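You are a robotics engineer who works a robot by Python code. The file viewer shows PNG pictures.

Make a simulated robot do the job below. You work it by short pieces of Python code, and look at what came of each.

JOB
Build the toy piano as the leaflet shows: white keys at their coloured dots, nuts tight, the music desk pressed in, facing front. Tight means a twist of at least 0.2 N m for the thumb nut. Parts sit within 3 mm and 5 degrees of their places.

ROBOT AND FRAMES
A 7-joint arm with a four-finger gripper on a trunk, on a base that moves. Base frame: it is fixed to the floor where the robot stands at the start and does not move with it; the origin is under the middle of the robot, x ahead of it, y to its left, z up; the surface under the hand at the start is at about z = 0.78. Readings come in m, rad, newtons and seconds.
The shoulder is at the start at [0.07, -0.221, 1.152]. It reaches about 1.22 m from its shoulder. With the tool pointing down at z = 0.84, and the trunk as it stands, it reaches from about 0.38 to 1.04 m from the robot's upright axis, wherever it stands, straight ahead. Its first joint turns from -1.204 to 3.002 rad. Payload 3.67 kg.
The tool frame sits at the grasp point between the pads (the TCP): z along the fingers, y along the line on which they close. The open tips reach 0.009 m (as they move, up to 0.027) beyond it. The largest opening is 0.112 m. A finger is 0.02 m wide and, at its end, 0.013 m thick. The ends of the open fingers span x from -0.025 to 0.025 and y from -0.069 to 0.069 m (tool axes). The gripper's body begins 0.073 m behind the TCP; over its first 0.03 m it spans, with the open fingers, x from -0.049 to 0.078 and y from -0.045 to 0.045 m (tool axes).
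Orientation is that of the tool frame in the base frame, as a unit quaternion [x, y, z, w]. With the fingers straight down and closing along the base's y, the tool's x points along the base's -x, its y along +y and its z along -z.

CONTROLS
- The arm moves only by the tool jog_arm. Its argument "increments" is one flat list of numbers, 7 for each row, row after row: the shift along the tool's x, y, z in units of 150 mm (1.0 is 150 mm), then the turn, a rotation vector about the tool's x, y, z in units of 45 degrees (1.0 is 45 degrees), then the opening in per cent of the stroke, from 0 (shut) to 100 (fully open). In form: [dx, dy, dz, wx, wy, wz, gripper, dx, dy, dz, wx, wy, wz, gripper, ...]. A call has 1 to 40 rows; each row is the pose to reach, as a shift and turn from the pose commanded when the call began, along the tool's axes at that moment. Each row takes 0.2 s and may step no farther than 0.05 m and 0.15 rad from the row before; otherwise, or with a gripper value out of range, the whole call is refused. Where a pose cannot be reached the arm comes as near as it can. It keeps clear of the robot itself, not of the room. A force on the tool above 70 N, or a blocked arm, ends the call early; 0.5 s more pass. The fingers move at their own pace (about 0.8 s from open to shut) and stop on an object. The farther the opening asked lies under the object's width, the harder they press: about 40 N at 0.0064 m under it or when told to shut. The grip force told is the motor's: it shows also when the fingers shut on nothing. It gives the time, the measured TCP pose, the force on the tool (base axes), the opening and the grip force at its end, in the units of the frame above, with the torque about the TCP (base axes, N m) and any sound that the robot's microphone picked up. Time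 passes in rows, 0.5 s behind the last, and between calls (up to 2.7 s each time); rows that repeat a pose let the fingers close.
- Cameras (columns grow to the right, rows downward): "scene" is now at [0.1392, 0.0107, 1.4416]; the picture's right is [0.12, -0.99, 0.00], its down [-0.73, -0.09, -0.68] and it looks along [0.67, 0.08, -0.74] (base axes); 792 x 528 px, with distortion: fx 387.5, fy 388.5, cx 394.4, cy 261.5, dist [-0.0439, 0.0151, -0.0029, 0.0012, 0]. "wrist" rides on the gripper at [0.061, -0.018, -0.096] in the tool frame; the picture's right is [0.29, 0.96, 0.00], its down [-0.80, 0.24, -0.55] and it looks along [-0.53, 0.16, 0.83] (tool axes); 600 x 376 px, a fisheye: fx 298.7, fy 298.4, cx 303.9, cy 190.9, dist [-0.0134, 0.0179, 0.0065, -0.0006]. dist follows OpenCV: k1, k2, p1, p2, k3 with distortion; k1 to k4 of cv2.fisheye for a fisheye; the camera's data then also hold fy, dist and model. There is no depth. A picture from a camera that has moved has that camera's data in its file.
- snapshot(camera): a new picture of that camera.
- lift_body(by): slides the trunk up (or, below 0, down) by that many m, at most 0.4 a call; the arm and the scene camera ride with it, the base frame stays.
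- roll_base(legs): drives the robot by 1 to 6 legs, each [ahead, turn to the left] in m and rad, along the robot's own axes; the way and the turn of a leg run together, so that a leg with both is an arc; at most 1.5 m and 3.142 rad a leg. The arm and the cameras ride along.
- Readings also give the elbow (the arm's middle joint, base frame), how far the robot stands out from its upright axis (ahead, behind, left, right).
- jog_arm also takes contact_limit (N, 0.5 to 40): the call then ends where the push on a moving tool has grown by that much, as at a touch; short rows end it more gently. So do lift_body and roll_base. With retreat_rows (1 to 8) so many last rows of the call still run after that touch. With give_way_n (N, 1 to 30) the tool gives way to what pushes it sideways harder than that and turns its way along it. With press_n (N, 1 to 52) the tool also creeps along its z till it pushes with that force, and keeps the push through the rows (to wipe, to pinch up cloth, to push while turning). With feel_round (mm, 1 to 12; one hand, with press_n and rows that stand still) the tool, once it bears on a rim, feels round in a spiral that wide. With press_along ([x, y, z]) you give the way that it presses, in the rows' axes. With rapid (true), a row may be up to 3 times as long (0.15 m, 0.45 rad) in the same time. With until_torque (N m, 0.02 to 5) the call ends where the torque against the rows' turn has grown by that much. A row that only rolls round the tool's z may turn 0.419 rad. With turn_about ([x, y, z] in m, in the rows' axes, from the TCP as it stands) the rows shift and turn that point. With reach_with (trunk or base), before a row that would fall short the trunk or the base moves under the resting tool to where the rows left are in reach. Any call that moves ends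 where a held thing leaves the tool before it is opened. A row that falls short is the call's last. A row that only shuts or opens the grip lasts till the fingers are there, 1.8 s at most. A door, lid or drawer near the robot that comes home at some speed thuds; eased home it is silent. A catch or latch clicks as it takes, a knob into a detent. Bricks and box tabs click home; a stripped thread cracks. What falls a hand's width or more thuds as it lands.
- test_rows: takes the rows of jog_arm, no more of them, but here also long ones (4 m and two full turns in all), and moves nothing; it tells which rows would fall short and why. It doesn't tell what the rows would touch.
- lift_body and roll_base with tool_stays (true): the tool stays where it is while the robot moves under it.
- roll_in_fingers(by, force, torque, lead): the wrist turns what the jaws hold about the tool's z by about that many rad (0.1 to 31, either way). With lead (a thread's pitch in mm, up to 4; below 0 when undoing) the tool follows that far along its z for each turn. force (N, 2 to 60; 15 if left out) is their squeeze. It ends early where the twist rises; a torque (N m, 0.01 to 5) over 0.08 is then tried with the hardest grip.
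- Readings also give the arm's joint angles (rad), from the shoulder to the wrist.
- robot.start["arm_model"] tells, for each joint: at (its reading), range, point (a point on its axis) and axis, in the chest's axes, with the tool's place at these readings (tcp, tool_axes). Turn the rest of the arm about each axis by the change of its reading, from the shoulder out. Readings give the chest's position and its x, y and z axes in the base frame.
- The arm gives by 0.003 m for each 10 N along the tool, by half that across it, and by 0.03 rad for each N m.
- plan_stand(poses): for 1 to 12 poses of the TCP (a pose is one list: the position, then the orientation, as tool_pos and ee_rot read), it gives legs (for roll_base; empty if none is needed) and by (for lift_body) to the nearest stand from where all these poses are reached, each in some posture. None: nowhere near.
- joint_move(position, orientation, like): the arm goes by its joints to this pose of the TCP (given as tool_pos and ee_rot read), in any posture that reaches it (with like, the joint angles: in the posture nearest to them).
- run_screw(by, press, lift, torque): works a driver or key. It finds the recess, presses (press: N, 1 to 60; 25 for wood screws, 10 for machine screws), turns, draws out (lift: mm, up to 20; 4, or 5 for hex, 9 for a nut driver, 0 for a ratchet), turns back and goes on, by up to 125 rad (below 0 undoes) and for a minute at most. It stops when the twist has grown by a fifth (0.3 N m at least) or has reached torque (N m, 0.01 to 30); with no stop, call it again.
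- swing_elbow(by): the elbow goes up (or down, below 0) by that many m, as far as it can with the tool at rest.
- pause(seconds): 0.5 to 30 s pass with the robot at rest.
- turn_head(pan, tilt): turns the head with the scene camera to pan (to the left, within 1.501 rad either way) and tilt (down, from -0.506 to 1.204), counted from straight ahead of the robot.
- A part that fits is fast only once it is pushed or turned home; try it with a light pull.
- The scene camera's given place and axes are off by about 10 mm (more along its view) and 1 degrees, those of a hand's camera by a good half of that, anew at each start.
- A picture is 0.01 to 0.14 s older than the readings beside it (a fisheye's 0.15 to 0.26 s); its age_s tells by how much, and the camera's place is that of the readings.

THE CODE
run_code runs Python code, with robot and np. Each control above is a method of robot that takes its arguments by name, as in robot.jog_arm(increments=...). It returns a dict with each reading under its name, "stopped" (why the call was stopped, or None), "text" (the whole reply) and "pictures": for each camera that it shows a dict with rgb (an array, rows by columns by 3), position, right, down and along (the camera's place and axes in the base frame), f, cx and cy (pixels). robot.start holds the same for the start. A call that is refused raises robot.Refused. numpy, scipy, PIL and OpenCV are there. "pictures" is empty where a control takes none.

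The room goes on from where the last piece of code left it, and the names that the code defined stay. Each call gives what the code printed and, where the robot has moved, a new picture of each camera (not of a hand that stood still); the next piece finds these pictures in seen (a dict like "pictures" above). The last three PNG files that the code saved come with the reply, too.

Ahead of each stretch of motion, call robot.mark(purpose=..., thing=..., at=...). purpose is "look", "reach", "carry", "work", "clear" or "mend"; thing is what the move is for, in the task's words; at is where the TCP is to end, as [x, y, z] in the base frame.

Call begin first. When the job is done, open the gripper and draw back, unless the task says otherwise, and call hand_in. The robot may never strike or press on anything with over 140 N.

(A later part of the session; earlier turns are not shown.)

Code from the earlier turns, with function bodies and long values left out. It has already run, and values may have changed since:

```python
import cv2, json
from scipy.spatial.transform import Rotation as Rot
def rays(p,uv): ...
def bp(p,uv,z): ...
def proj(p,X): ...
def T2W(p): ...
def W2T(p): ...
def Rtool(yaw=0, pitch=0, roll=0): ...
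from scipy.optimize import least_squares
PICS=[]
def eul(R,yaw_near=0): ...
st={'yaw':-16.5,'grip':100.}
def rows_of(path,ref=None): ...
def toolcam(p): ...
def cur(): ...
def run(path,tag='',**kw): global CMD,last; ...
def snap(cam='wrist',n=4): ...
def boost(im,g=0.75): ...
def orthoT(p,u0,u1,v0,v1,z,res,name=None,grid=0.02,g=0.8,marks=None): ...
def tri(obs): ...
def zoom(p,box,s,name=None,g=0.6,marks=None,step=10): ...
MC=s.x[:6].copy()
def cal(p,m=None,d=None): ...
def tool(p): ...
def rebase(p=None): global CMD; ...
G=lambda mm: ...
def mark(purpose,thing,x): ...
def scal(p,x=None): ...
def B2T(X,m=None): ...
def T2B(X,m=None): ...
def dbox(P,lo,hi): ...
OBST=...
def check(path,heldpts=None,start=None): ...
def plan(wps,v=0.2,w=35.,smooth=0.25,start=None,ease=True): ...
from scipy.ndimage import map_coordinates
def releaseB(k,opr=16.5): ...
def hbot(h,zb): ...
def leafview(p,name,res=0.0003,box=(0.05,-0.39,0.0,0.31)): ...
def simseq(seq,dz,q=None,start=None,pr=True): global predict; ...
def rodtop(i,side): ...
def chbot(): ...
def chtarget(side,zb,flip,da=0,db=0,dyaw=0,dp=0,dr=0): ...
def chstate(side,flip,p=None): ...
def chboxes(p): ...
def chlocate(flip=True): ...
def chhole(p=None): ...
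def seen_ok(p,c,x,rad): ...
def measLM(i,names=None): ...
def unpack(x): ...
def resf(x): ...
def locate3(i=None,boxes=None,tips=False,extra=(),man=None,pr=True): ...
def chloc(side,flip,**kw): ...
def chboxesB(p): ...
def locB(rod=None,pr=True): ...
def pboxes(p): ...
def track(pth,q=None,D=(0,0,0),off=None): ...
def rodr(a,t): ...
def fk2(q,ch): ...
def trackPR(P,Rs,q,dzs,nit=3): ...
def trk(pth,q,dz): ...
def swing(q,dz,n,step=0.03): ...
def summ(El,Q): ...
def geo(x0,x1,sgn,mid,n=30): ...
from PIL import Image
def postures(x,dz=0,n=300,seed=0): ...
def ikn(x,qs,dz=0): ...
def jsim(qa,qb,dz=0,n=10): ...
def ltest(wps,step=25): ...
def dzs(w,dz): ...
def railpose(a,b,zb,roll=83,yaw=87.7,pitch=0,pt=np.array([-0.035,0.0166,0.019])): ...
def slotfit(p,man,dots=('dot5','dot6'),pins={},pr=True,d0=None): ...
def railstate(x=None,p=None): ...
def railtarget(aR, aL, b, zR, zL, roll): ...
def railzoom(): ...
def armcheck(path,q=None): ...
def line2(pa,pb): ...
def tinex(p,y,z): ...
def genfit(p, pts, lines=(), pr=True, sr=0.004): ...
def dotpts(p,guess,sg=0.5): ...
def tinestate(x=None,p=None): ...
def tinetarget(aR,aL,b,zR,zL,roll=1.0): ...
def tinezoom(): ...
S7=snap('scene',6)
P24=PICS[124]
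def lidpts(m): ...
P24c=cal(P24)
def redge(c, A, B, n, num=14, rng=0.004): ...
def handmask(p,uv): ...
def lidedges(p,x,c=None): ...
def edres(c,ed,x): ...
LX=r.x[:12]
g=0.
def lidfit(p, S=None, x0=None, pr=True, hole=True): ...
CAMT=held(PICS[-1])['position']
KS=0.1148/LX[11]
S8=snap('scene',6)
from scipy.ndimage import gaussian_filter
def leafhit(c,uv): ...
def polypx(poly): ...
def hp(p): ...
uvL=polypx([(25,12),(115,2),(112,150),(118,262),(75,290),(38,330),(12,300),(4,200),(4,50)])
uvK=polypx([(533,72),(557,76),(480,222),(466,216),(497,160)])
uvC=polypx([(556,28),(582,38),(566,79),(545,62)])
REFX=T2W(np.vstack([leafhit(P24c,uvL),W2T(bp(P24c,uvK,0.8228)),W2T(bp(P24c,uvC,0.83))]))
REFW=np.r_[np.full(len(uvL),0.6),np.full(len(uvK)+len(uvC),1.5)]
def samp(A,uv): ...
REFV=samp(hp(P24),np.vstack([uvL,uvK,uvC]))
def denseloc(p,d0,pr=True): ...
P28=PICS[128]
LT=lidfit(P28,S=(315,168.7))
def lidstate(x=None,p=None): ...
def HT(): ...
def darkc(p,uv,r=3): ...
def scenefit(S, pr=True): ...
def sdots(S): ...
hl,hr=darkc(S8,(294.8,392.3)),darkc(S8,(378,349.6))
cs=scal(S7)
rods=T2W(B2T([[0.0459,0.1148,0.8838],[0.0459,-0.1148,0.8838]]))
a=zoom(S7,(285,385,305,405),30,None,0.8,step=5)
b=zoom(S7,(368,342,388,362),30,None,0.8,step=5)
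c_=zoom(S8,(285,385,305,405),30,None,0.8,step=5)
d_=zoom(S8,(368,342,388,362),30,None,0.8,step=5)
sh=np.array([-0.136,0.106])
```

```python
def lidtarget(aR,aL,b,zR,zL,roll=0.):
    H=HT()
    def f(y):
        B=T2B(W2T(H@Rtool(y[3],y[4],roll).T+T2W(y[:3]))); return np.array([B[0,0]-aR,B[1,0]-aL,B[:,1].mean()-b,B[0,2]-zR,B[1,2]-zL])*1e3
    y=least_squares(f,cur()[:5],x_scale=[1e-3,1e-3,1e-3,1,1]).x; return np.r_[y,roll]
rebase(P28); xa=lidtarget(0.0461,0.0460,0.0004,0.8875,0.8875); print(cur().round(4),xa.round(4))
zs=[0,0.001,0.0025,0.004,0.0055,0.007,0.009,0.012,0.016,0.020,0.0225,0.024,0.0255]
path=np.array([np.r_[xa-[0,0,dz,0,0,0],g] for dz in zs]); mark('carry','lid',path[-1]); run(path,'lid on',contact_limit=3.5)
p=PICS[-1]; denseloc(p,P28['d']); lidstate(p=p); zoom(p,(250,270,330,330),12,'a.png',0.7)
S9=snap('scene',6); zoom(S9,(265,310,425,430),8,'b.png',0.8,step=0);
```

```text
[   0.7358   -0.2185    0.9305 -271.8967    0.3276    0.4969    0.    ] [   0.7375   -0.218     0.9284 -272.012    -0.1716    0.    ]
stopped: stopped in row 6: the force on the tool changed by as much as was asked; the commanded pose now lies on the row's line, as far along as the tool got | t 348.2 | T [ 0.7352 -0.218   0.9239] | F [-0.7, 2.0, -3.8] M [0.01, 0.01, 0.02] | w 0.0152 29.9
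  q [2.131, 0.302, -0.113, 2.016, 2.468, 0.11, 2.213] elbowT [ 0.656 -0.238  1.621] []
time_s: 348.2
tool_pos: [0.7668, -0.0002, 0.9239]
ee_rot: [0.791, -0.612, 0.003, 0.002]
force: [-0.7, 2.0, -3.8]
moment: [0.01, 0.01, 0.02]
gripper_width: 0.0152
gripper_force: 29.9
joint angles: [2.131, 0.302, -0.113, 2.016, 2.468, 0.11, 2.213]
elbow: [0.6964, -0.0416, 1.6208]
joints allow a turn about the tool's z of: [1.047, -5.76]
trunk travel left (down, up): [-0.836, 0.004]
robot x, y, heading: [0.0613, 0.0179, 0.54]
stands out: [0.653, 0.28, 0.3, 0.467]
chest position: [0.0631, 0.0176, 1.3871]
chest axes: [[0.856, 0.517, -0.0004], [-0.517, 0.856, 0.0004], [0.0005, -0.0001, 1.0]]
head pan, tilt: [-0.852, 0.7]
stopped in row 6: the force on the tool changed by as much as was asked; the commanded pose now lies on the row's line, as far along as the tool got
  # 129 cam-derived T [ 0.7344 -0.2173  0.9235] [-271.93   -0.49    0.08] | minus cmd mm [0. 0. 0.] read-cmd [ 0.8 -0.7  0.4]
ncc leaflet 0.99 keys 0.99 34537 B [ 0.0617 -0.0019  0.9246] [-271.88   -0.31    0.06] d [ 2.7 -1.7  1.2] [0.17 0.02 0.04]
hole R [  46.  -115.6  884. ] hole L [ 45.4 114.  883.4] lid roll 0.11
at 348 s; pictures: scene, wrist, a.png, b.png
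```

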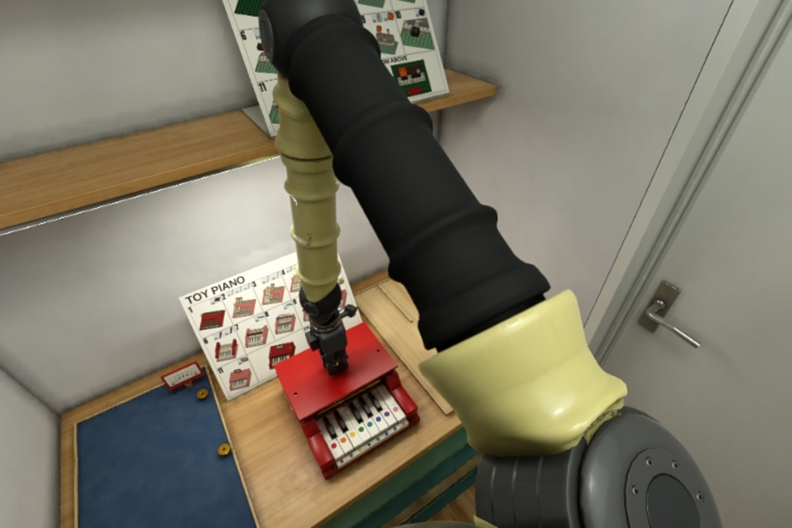

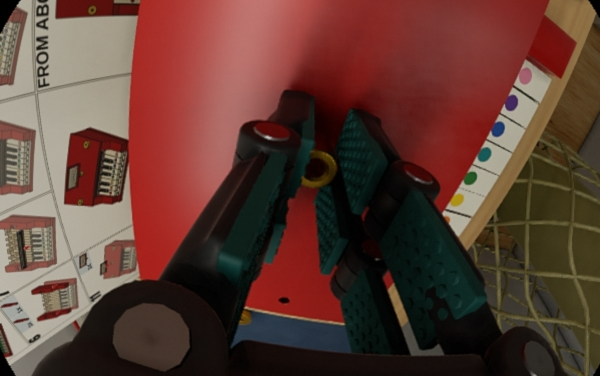

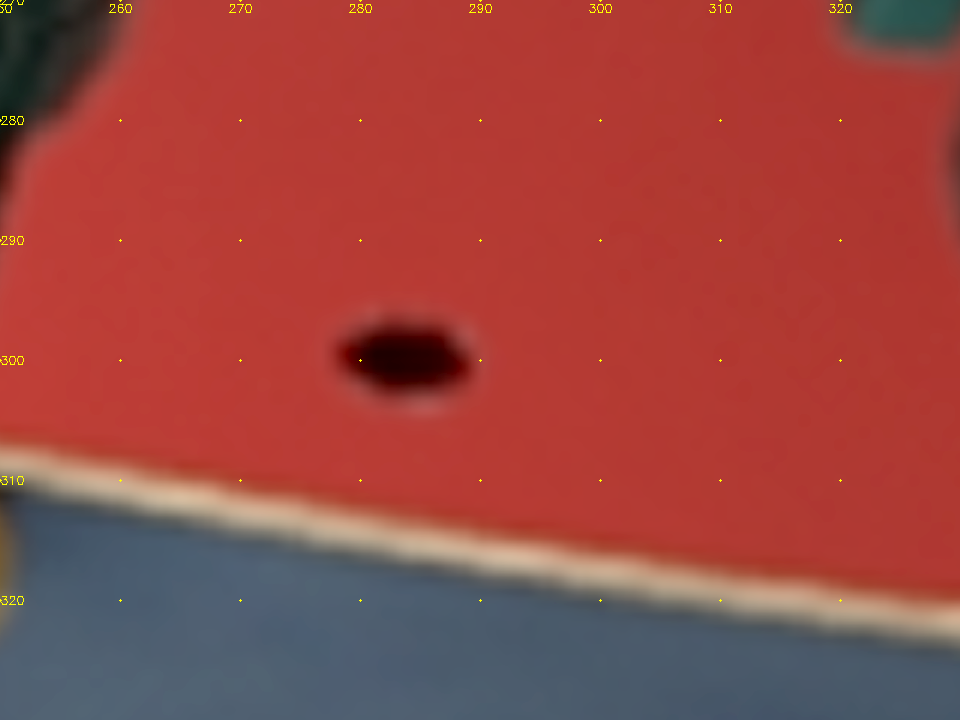

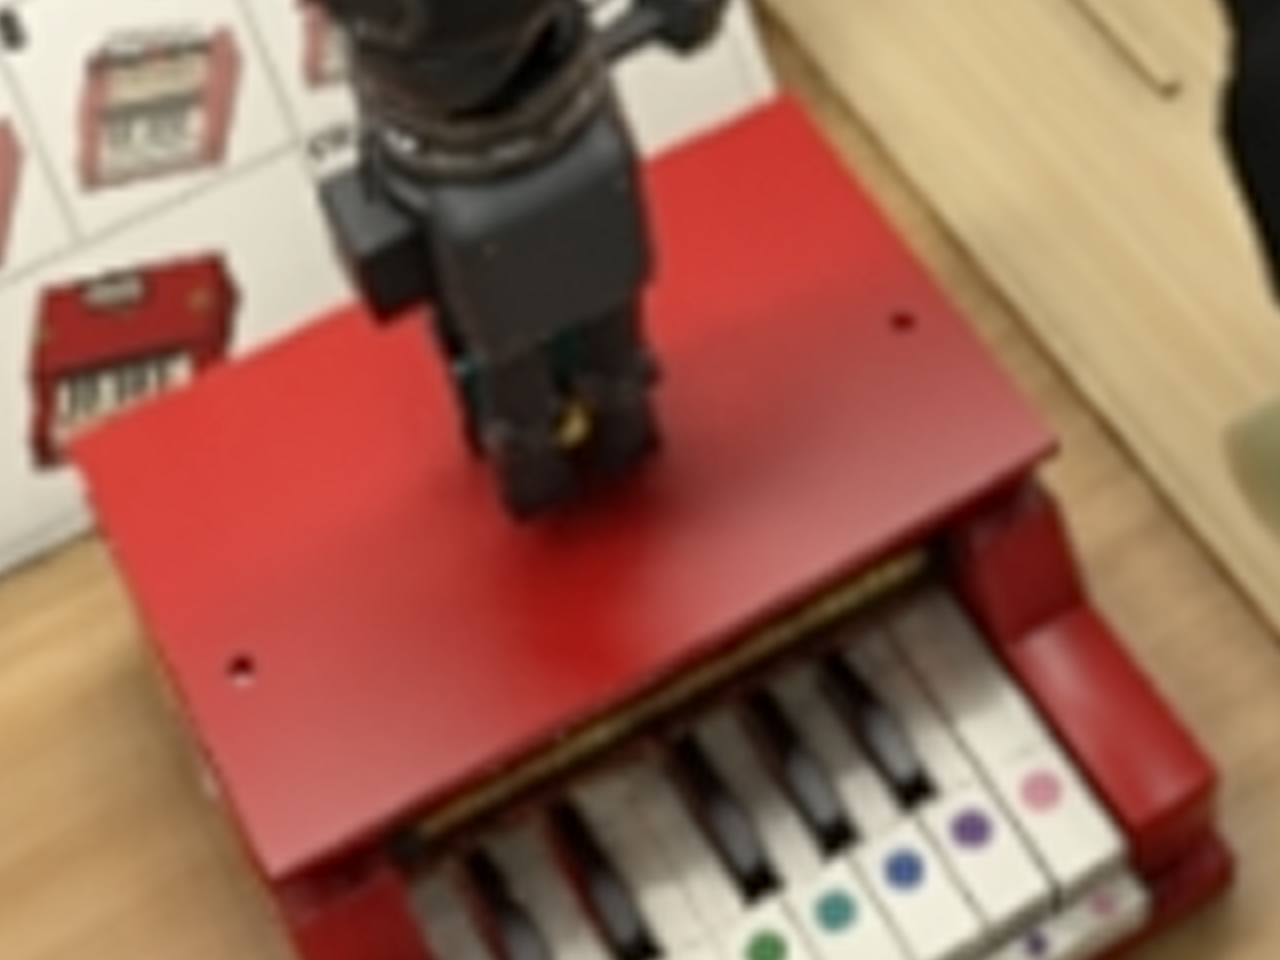

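```python
P29=PICS[129]; rebase(P29); xa=lidtarget(0.0459,0.0459,0.0004,0.8838,0.8838); print(cur().round(4),xa.round(4))
zs=[0,0.0005,0.0015,0.003,0.005,0.008,0.012,0.016,0.0185,0.020,0.0215]
path=np.array([np.r_[xa-[0,0,dz,0,0,0],g] for dz in zs]); mark('carry','lid',path[-1]); run(path,'lid on2',contact_limit=7)
p=PICS[-1]; denseloc(p,P29['d']); lidstate(p=p); zoom(p,(250,270,330,330),12,'a.png',0.7)
S9=snap('scene',6); zoom(S9,(265,310,425,430),8,'b.png',0.8,step=0);
```

```text
[   0.7371   -0.219     0.9246 -271.882    -0.3125    0.0556    0.    ] [   0.7374   -0.218     0.9247 -272.037    -0.1716    0.    ]
stopped: None | t 350.6 | T [ 0.7364 -0.2178  0.9051] | F [-0.5, -0.4, -1.0] M [-0.2, 0.01, 0.02] | w 0.0152 29.9
  q [2.093, 0.312, -0.099, 1.993, 2.351, 0.101, 2.332] elbowT [ 0.659 -0.245  1.6  ] []
  # 130 cam-derived T [ 0.7361 -0.2161  0.905 ] [-272.18   -0.27    0.  ] | minus cmd mm [-1.3  1.9  1.8] read-cmd [-1.   0.2  1.9]
ncc leaflet 0.97 keys 0.98 30300 B [ 0.0618 -0.0017  0.9067] [-271.96   -0.17    0.28] d [ 1.1 -2.8  1.7] [ 0.1  -0.28  0.23]
hole R [  46.1 -115.3  865.7] hole L [ 45.8 114.3 865.7] lid roll 0.34
at 351 s; pictures: scene, wrist, a.png, b.png
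```

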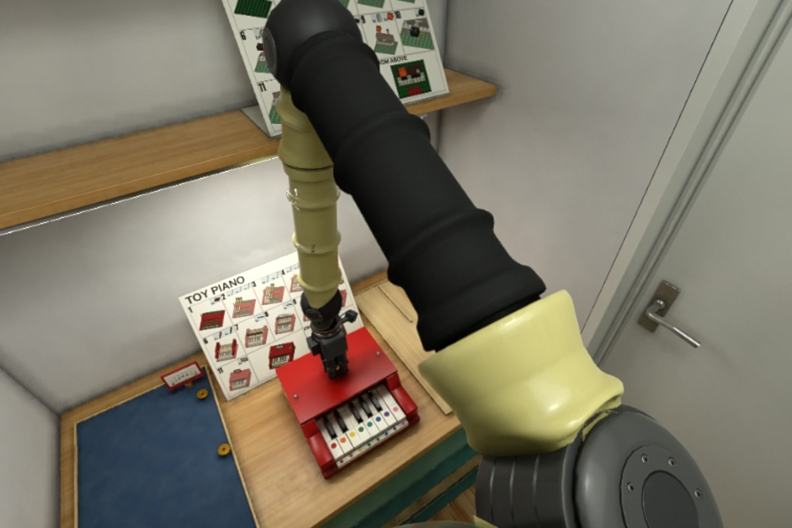

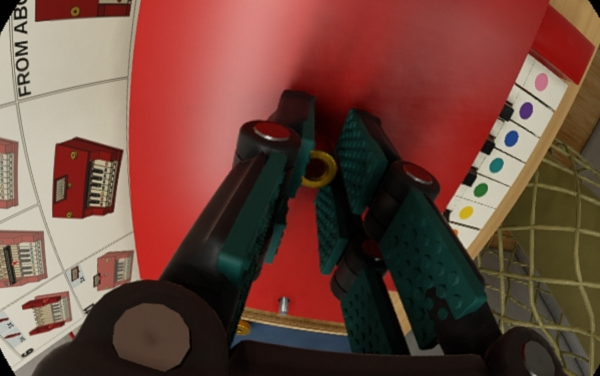

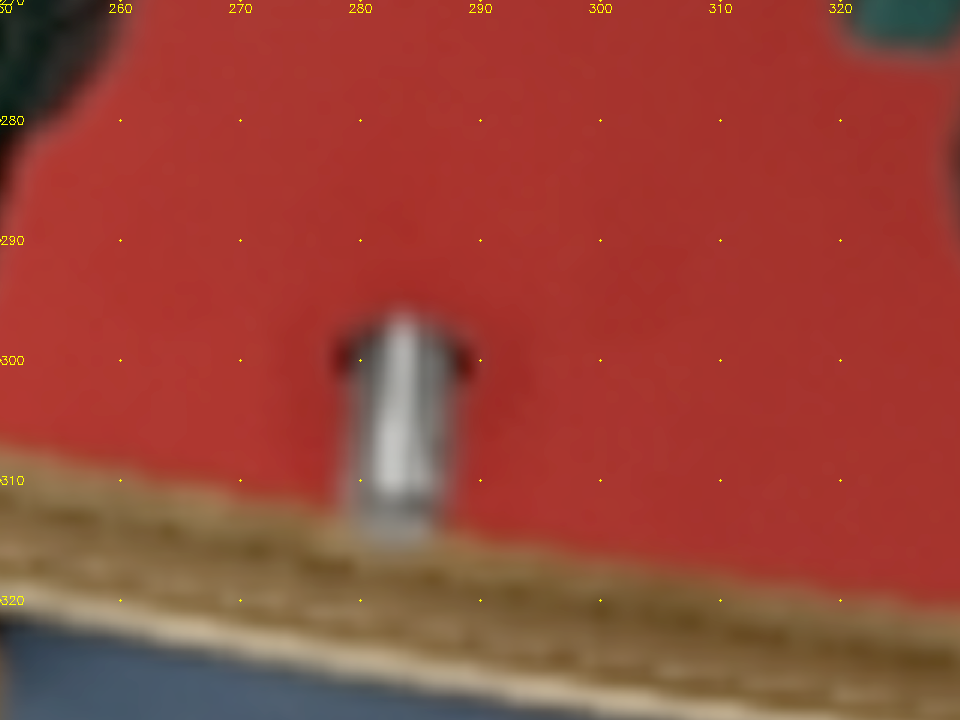

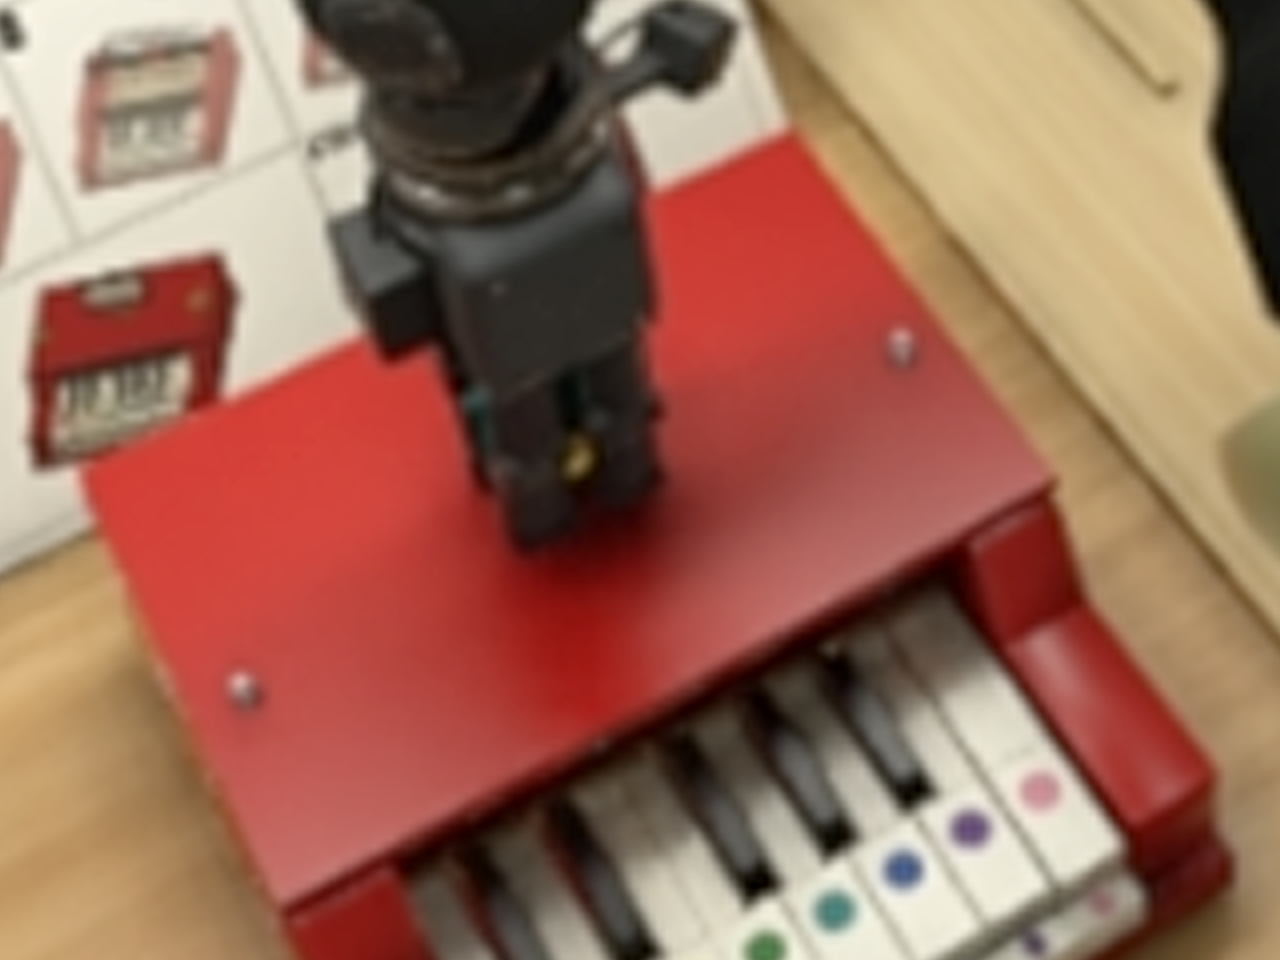

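```python
tiles=[]
for nm,X in(('near',(0.74,0.095,0.79)),('far',(0.92,0.09,0.79))):
    L=[]
    for i,p in enumerate(PICS):
        c=cal(p,d=np.zeros(6)); Xw=T2W(np.array(X)); uv=proj(c,Xw)[0]; dist=np.linalg.norm(c['position']-Xw)
        if 20<uv[0]<580 and 20<uv[1]<356:
            w=p['rgb'][int(uv[1])-8:int(uv[1])+9,int(uv[0])-8:int(uv[0])+9].astype(float); gold=((w[...,0]>1.8*w[...,2])&(w[...,1]>1.4*w[...,2])&(w[...,0]>50)).mean()
            if gold>0.5: L.append((dist,i,uv))
    L.sort(key=lambda a:a[0]); print(nm,[(i,round(d,2),uv.round().tolist()) for d,i,uv in L[:14]])
    row=[]
    for d,i,uv in L[:5]:
        x,y=uv.astype(int); im=zoom(PICS[i],(x-30,y-30,x+30,y+30),6,None,0.7); cv2.putText(im,'#%d'%i,(300,350),0,0.6,(255,255,255),1); row.append(im)
    while len(row)<5: row.append(np.zeros((360,360,3),np.uint8))
    tiles.append(np.hstack(row))
Image.fromarray(np.vstack(tiles)).save('a.png')
a=zoom(PICS[103],(290,125,325,165),16,None,0.6,step=0); b=zoom(PICS[121],(282,288,317,328),16,None,0.8,step=0); c_=zoom(PICS[109],(380,0,415,40),16,None,0.8,step=0)
Image.fromarray(np.hstack([a,b,zoom(PICS[108],(380,0,415,40),16,None,0.8,step=0)])).save('b.png')
```

```text
near [(102, np.float64(0.29), [520.0, 210.0]), (12, np.float64(0.29), [554.0, 222.0]), (11, np.float64(0.3), [547.0, 213.0]), (10, np.float64(0.3), [540.0, 202.0]), (18, np.float64(0.32), [564.0, 230.0]), (17, np.float64(0.33), [557.0, 219.0]), (103, np.float64(0.33), [490.0, 175.0]), (9, np.float64(0.33), [524.0, 186.0]), (16, np.float64(0.33), [548.0, 210.0]), (25, np.float64(0.34), [577.0, 234.0]), (13, np.float64(0.34), [514.0, 176.0]), (100, np.float64(0.35), [476.0, 155.0]), (31, np.float64(0.36), [579.0, 232.0]), (26, np.float64(0.37), [549.0, 201.0])]
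far [(77, np.float64(0.22), [155.0, 255.0]), (14, np.float64(0.23), [261.0, 275.0]), (76, np.float64(0.24), [164.0, 238.0])]
at 351 s; pictures: a.png, b.png
```

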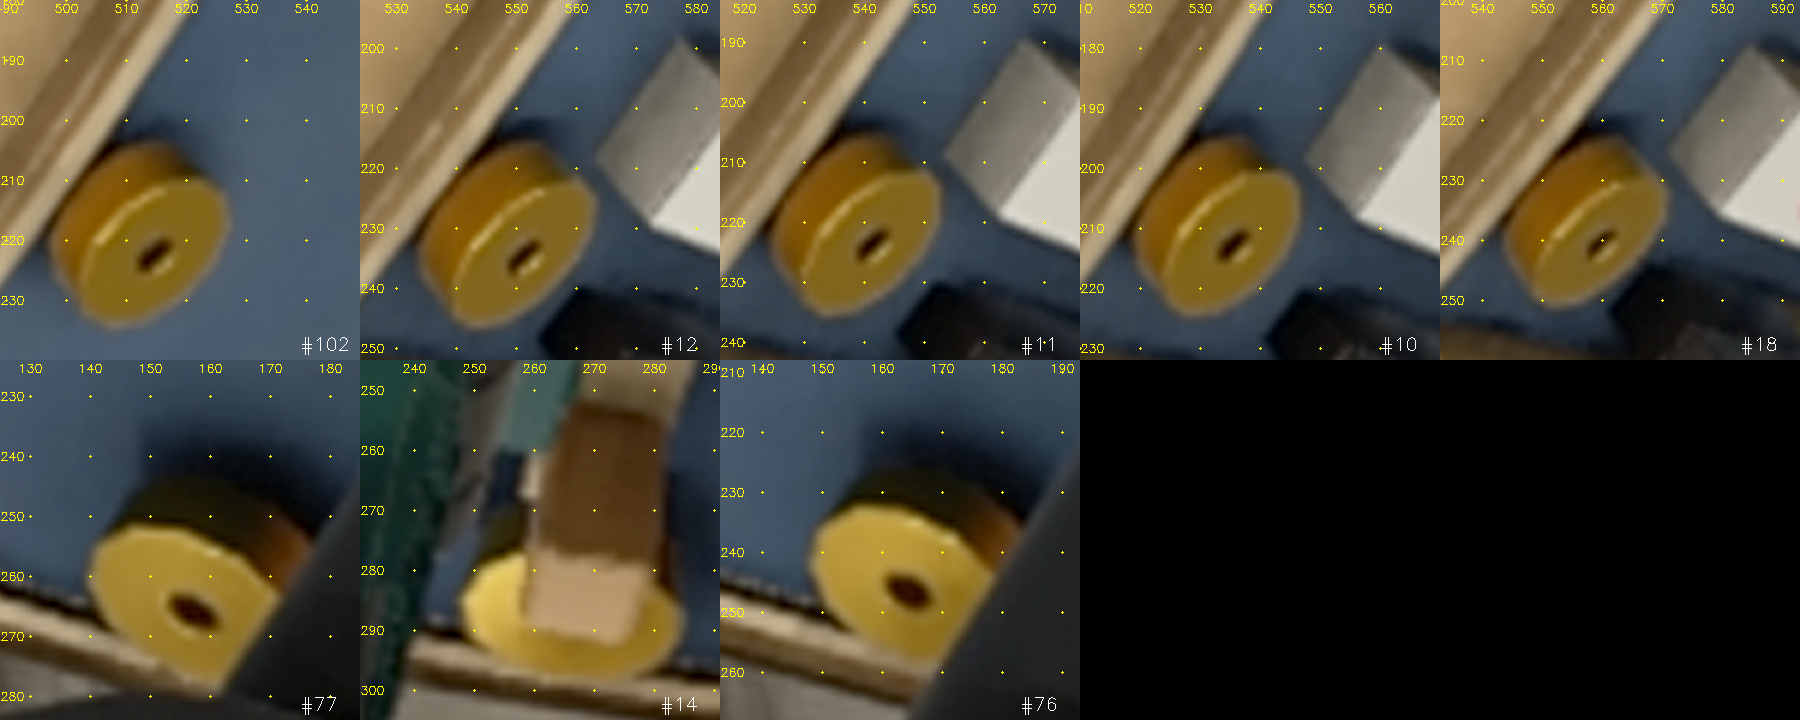

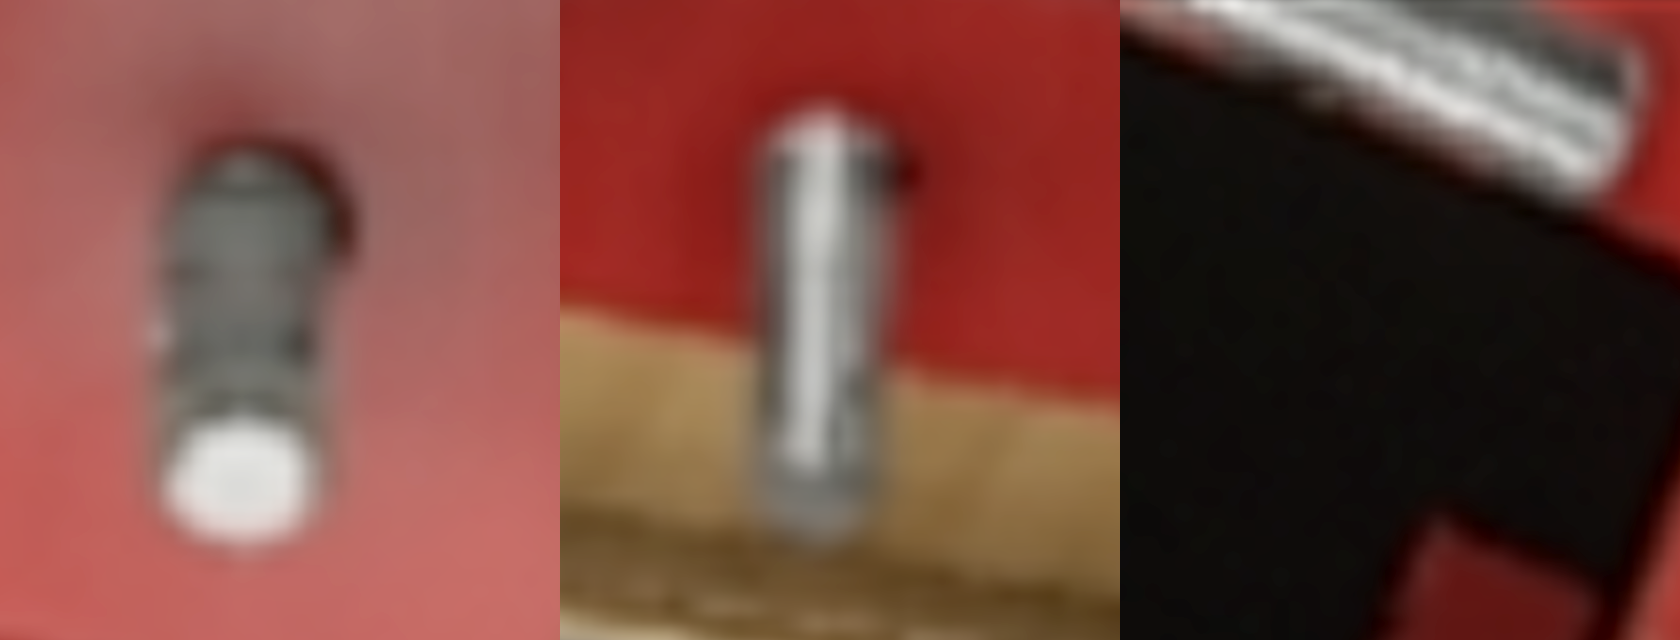

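```python
cz=lambda i:cal(PICS[i],d=np.zeros(6))
X,e=tri([(cz(102),np.array((514.7,223))),(cz(12),np.array((551.5,235))),(cz(103),np.array((484.7,184.7))),(cz(124),np.array((243,319))),(cz(120),np.array((251.7,325.7)))]); N1=W2T(X); print(N1.round(4),e)
for z in(0.795,0.80,0.805):
    print(z,[W2T(bp(cz(i),[uv],z))[0].round(4).tolist() for i,uv in((77,(157,265.7)),(76,(164.3,246.5)),(14,(266.5,287)))], 'dia',np.linalg.norm(np.diff(W2T(bp(cz(14),[(248,285),(285,289)],z)),axis=0)).round(4))
print(W2T(bp(scal(S9),[(202,394),(224,449.5)],0.80)).round(4))
tiles=[]
for i in(46,47,48,53,54,59,60,66,67,71,72,15):
    c=cz(i); a=orthoT(c,0.70,1.0,0.04,0.18,0.80,0.0006,None,grid=0.04); cv2.putText(a,'#%d'%i,(150,490),0,0.6,(255,255,255),1); tiles.append(a)
Image.fromarray(np.vstack([np.hstack(tiles[:6]),np.hstack(tiles[6:])])).save('a.png')
Image.fromarray(np.vstack([np.hstack([boost(PICS[i]['rgb'],0.7) for i in r_]) for r_ in((71,72),(60,66))])).resize((1800,1128),Image.LANCZOS).save('b.png')
```

```text
[0.747  0.085  0.8015] [array([ 0.3, -0.1]), array([-0.7,  0.7]), array([ 0.3, -0.4]), array([-0.7, -0.6]), array([0.7, 0.6])]
0.795 [[0.9229, 0.0845, 0.795], [0.9219, 0.0864, 0.795], [0.925, 0.083, 0.795]] dia 0.0281
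0.8 [[0.9254, 0.0912, 0.8], [0.9241, 0.0921, 0.8], [0.9248, 0.0897, 0.8]] dia 0.0271
0.805 [[0.928, 0.098, 0.805], [0.9263, 0.0979, 0.805], [0.9245, 0.0964, 0.805]] dia 0.0261
[[0.9205 0.0883 0.8   ]
 [0.7423 0.0839 0.8   ]]
at 351 s; pictures: a.png, b.png
```

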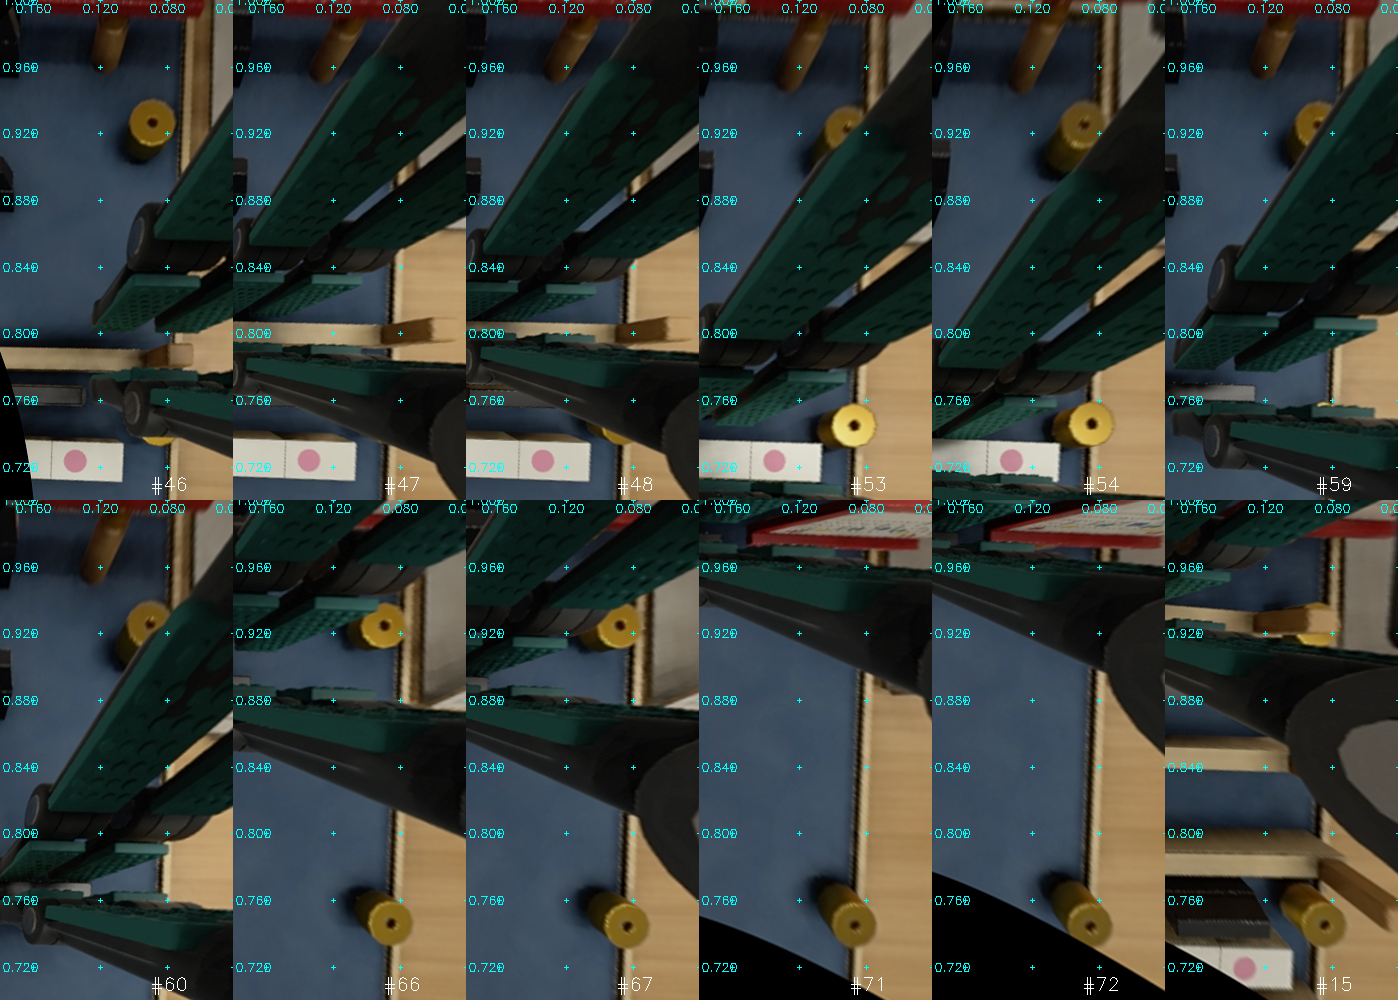

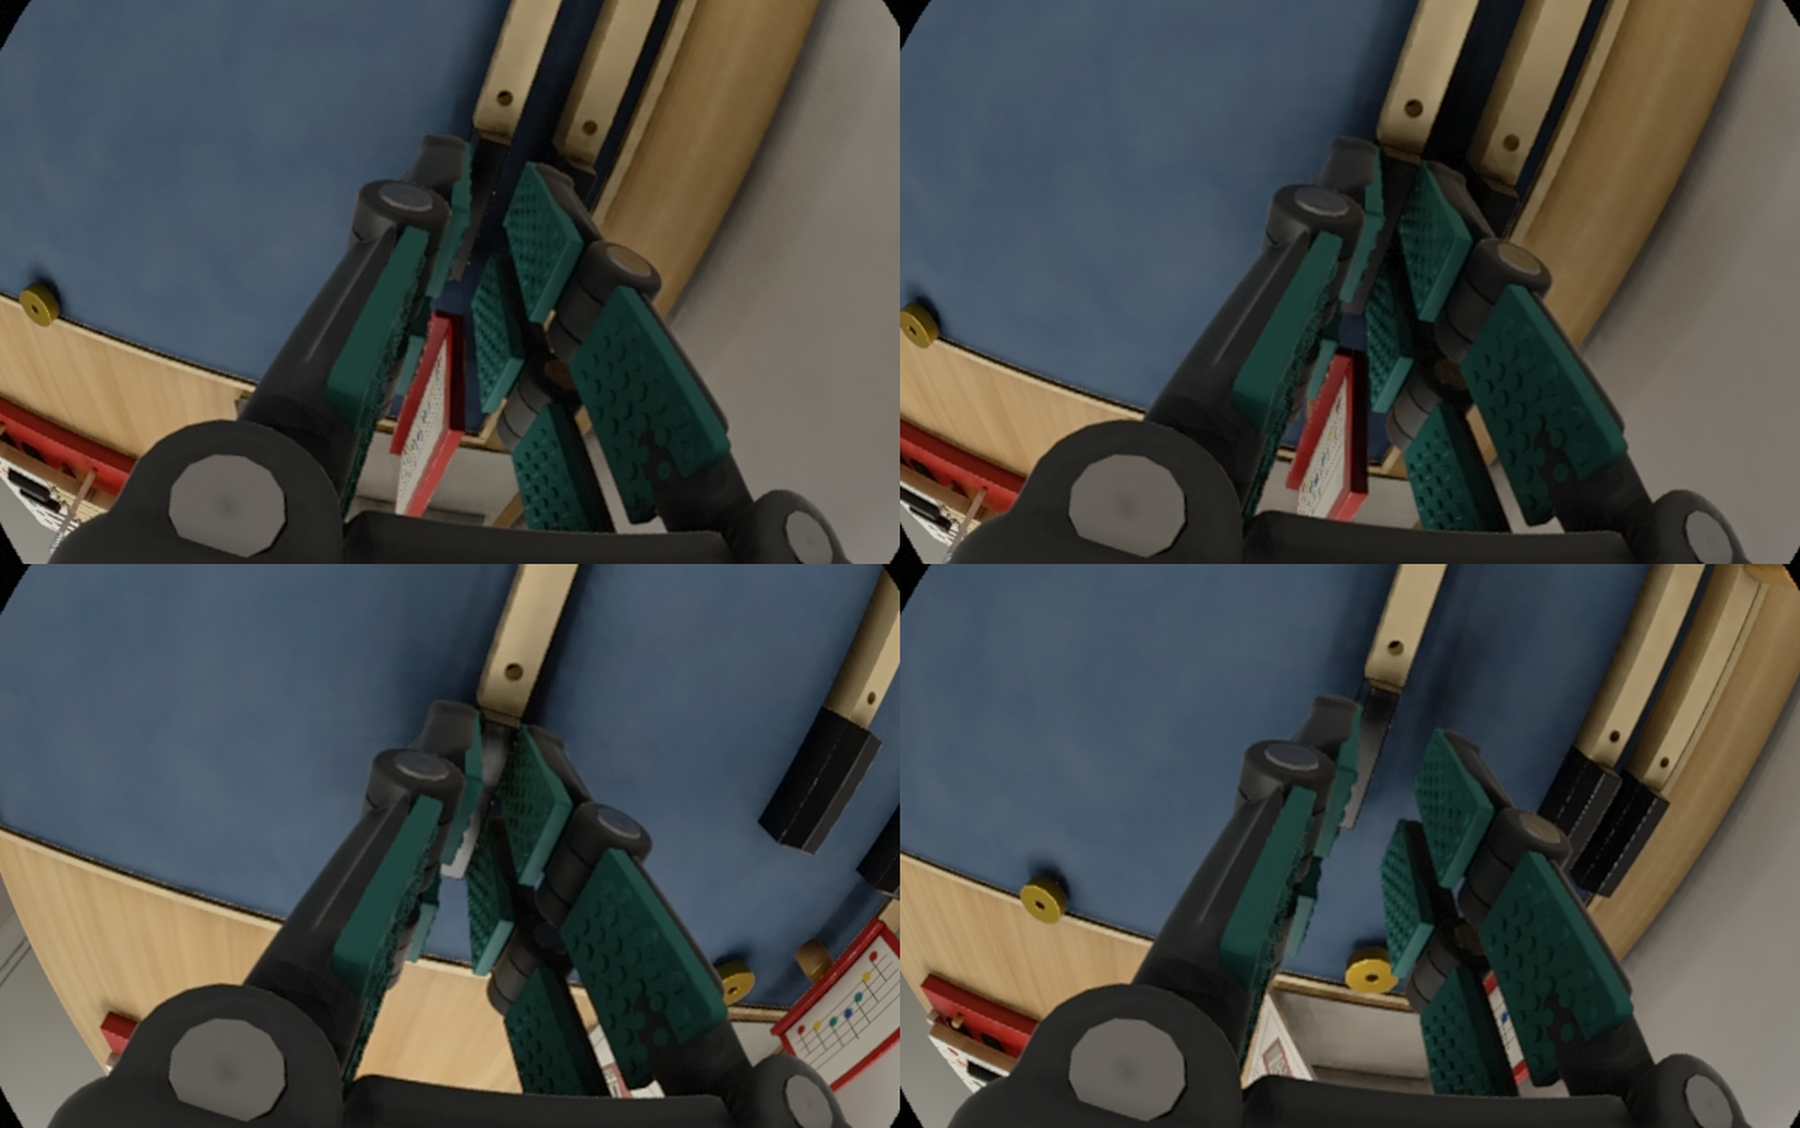

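```python
OBST['lid']=lambda Q:np.minimum(dbox(T2B(Q),[-0.022,-0.133,0.86],[0.154,0.133,0.875]),dbox(T2B(Q),[0.052,-0.009,0.86],[0.070,0.009,0.893]))
CMD=toolcam(PICS[-1]); st['yaw']=eul(CMD[1],st['yaw'])[0]; g=G(42)
x0=cur(); x0[6]=G(28); x1=x0.copy(); x1[2]=0.935; x1[6]=G(32)
w=[list(x1)+[0.08],[0.738,-0.11,0.955,-205,0,0,g],[0.744,0.06,0.925,-115,0,0,g],[0.7455,0.086,0.875,-92,0,0,g],[0.7455,0.086,0.842,-92,0,0,g,0.08]]
path=np.vstack([x0,plan(w,v=0.2,w=41,smooth=0.2,start=x0)]); check(path); El,Q=armcheck(path)
print(np.max([Rot.from_matrix(Rtool(*a[3:6]).T@Rtool(*b[3:6])).magnitude() for a,b in zip(path[:-1],path[1:])]))
print(robot.test_rows(increments=rows_of(path,CMD))['text'])
```

```text
rows 30 clearance mm: {'hand-rodL': (34, 15.6), 'hand-rail': (34, 1.0), 'hand-hammers': (33, 1.0), 'hand-lid': (-8, 0.0)}
elbow end [ 0.704 -0.178  1.465] min v -0.256 max u 0.704 q end [1.79 0.25 0.53 1.74 1.7  0.57 0.02] limit margin [0.8  0.65 2.03 0.48 0.51 1.41 0.67]
forearm clearance {'shelf': (np.float64(0.071), 27)}
0.13877251910342614
every row is in reach
at 351 s; pictures: scene, wrist
```

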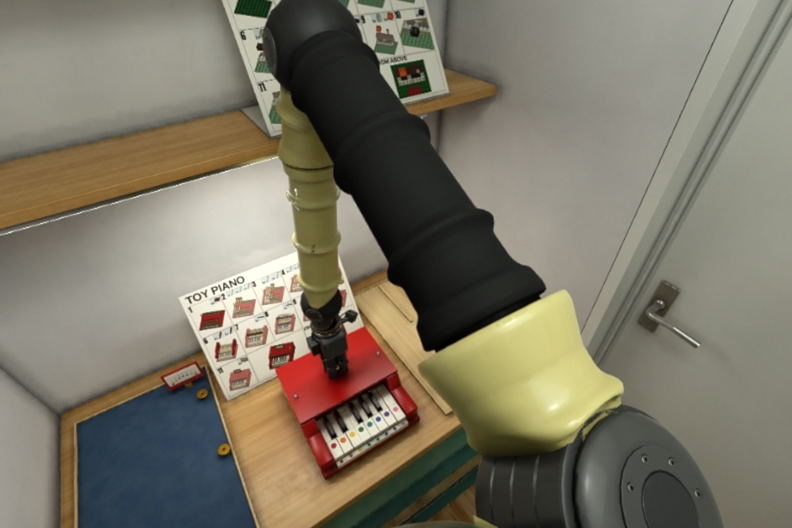

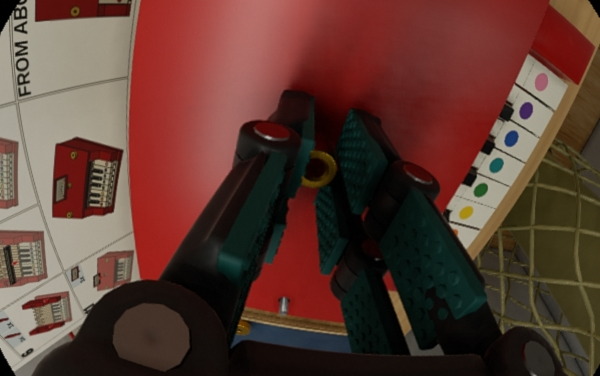

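```python
pth=np.vstack([x0,plan([list(x1)],v=0.08,smooth=0.15,start=x0)]); mark('clear','lid',x1); run(pth,'lid done')
path=plan(w[1:],v=0.2,w=41,smooth=0.2); check(path); mark('reach','thumb nut',path[-1]); run(path,'nut1 pre')
p=PICS[-1]; zoom(p,(240,80,400,230),6,'a.png',0.7); Image.fromarray(boost(PICS[-2]['rgb'],0.7)).resize((1200,752),Image.LANCZOS).save('b.png')
```

```text
stopped: None | t 352.7 | T [ 0.7351 -0.217   0.9325] | F [0.4, 1.0, -0.7] M [-0.01, 0.02, -0.04] | w 0.0313 0.0
  q [2.149, 0.323, -0.101, 2.021, 2.379, 0.134, 2.297] elbowT [ 0.648 -0.251  1.625] []
  # 131 cam-derived T [ 0.7361 -0.2162  0.9327] [-272.28   -0.23   -0.01] | minus cmd mm [ 0.  -0.2 -2.3] read-cmd [-0.9 -1.  -2.5]
rows 27 clearance mm: {'hand-rodL': (34, 12.6), 'hand-lid': (16, 0.0)}
stopped: None | t 358.6 | T [0.7439 0.086  0.8408] | F [0.1, 0.0, 0.2] M [0.0, -0.01, 0.02] | w 0.0419 0.1
  q [1.784, 0.25, 0.529, 1.737, 1.695, 0.576, 0.023] elbowT [ 0.705 -0.177  1.462] []
  # 132 cam-derived T [0.7415 0.0851 0.8406] [-92.05   0.2    0.05] | minus cmd mm [-4.  -0.9 -1.4] read-cmd [-1.6 -0.  -1.2]
at 359 s; pictures: scene, wrist, a.png, b.png
```

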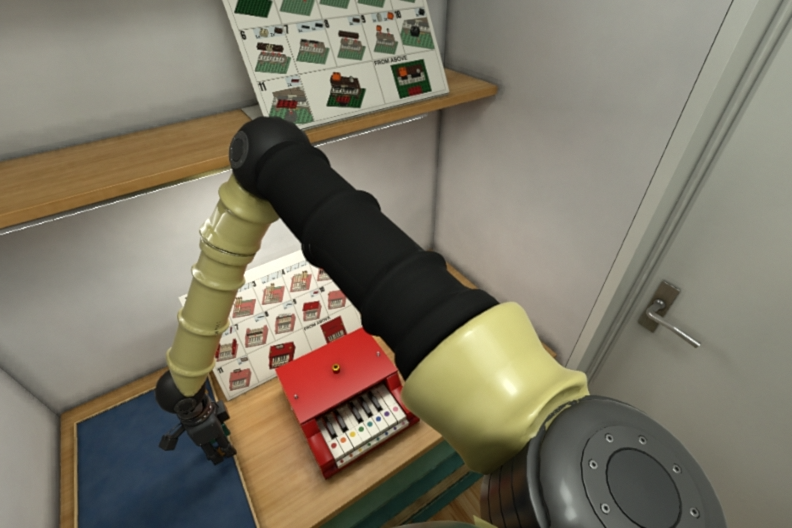

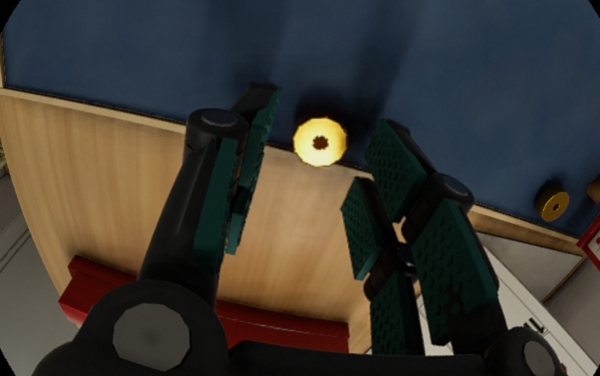

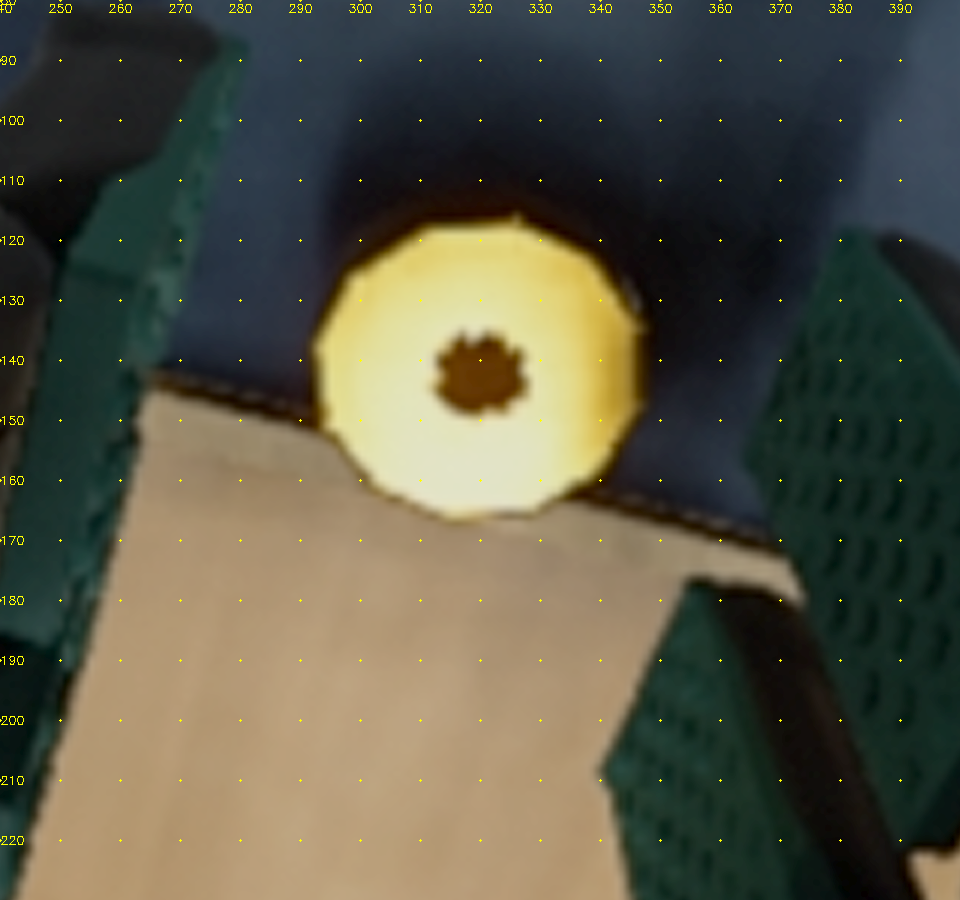

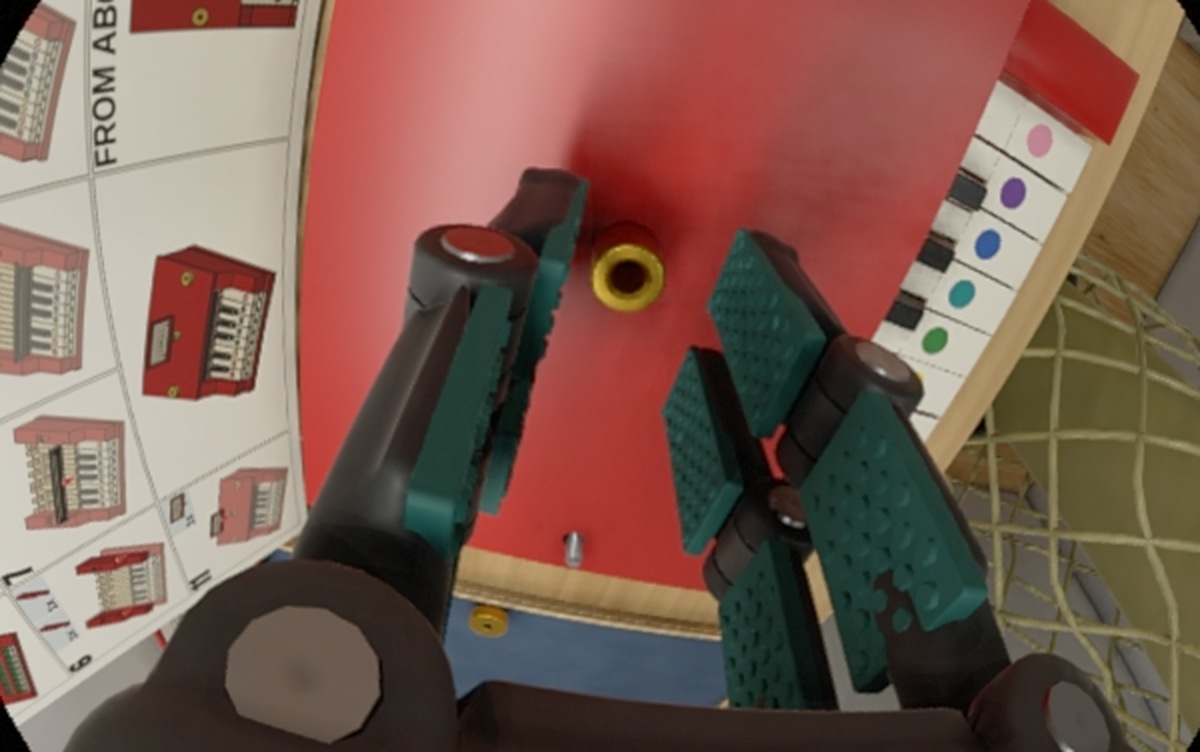

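```python
P32=PICS[132]; c=cal(P32)
X,e=tri([(c,np.array((319.9,142.2))),(cz(102),np.array((514.7,223))),(cz(124),np.array((243,319)))]); print(W2T(X).round(4),e)
for z in(0.798,0.80,0.802):
    E=W2T(bp(c,[(319.9,142.2),(292,138),(347.7,146),(326.5,116.3),(316,167)],z)); print(z,E[0].round(4),np.linalg.norm(E[1:,:2]-E[0,:2],axis=1).round(4))
Image.fromarray(np.vstack([np.hstack([orthoT(cc,0.70,0.79,0.04,0.11,z,0.0002,None,0.01) for cc in(c,cz(102),cz(53),cz(124))]) for z in(0.786,0.792)])).save('a.png')
```

```text
[0.7459 0.0852 0.8017] [array([2.3, 1.5]), array([ 1.2, -1. ]), array([ 0. , -0.3])]
0.798 [0.7452 0.0841 0.798 ] [0.0137 0.0139 0.0137 0.014 ]
0.8 [0.7449 0.085  0.8   ] [0.0135 0.0137 0.0135 0.0138]
0.802 [0.7445 0.0858 0.802 ] [0.0133 0.0134 0.0133 0.0136]
at 359 s; pictures: a.png
```

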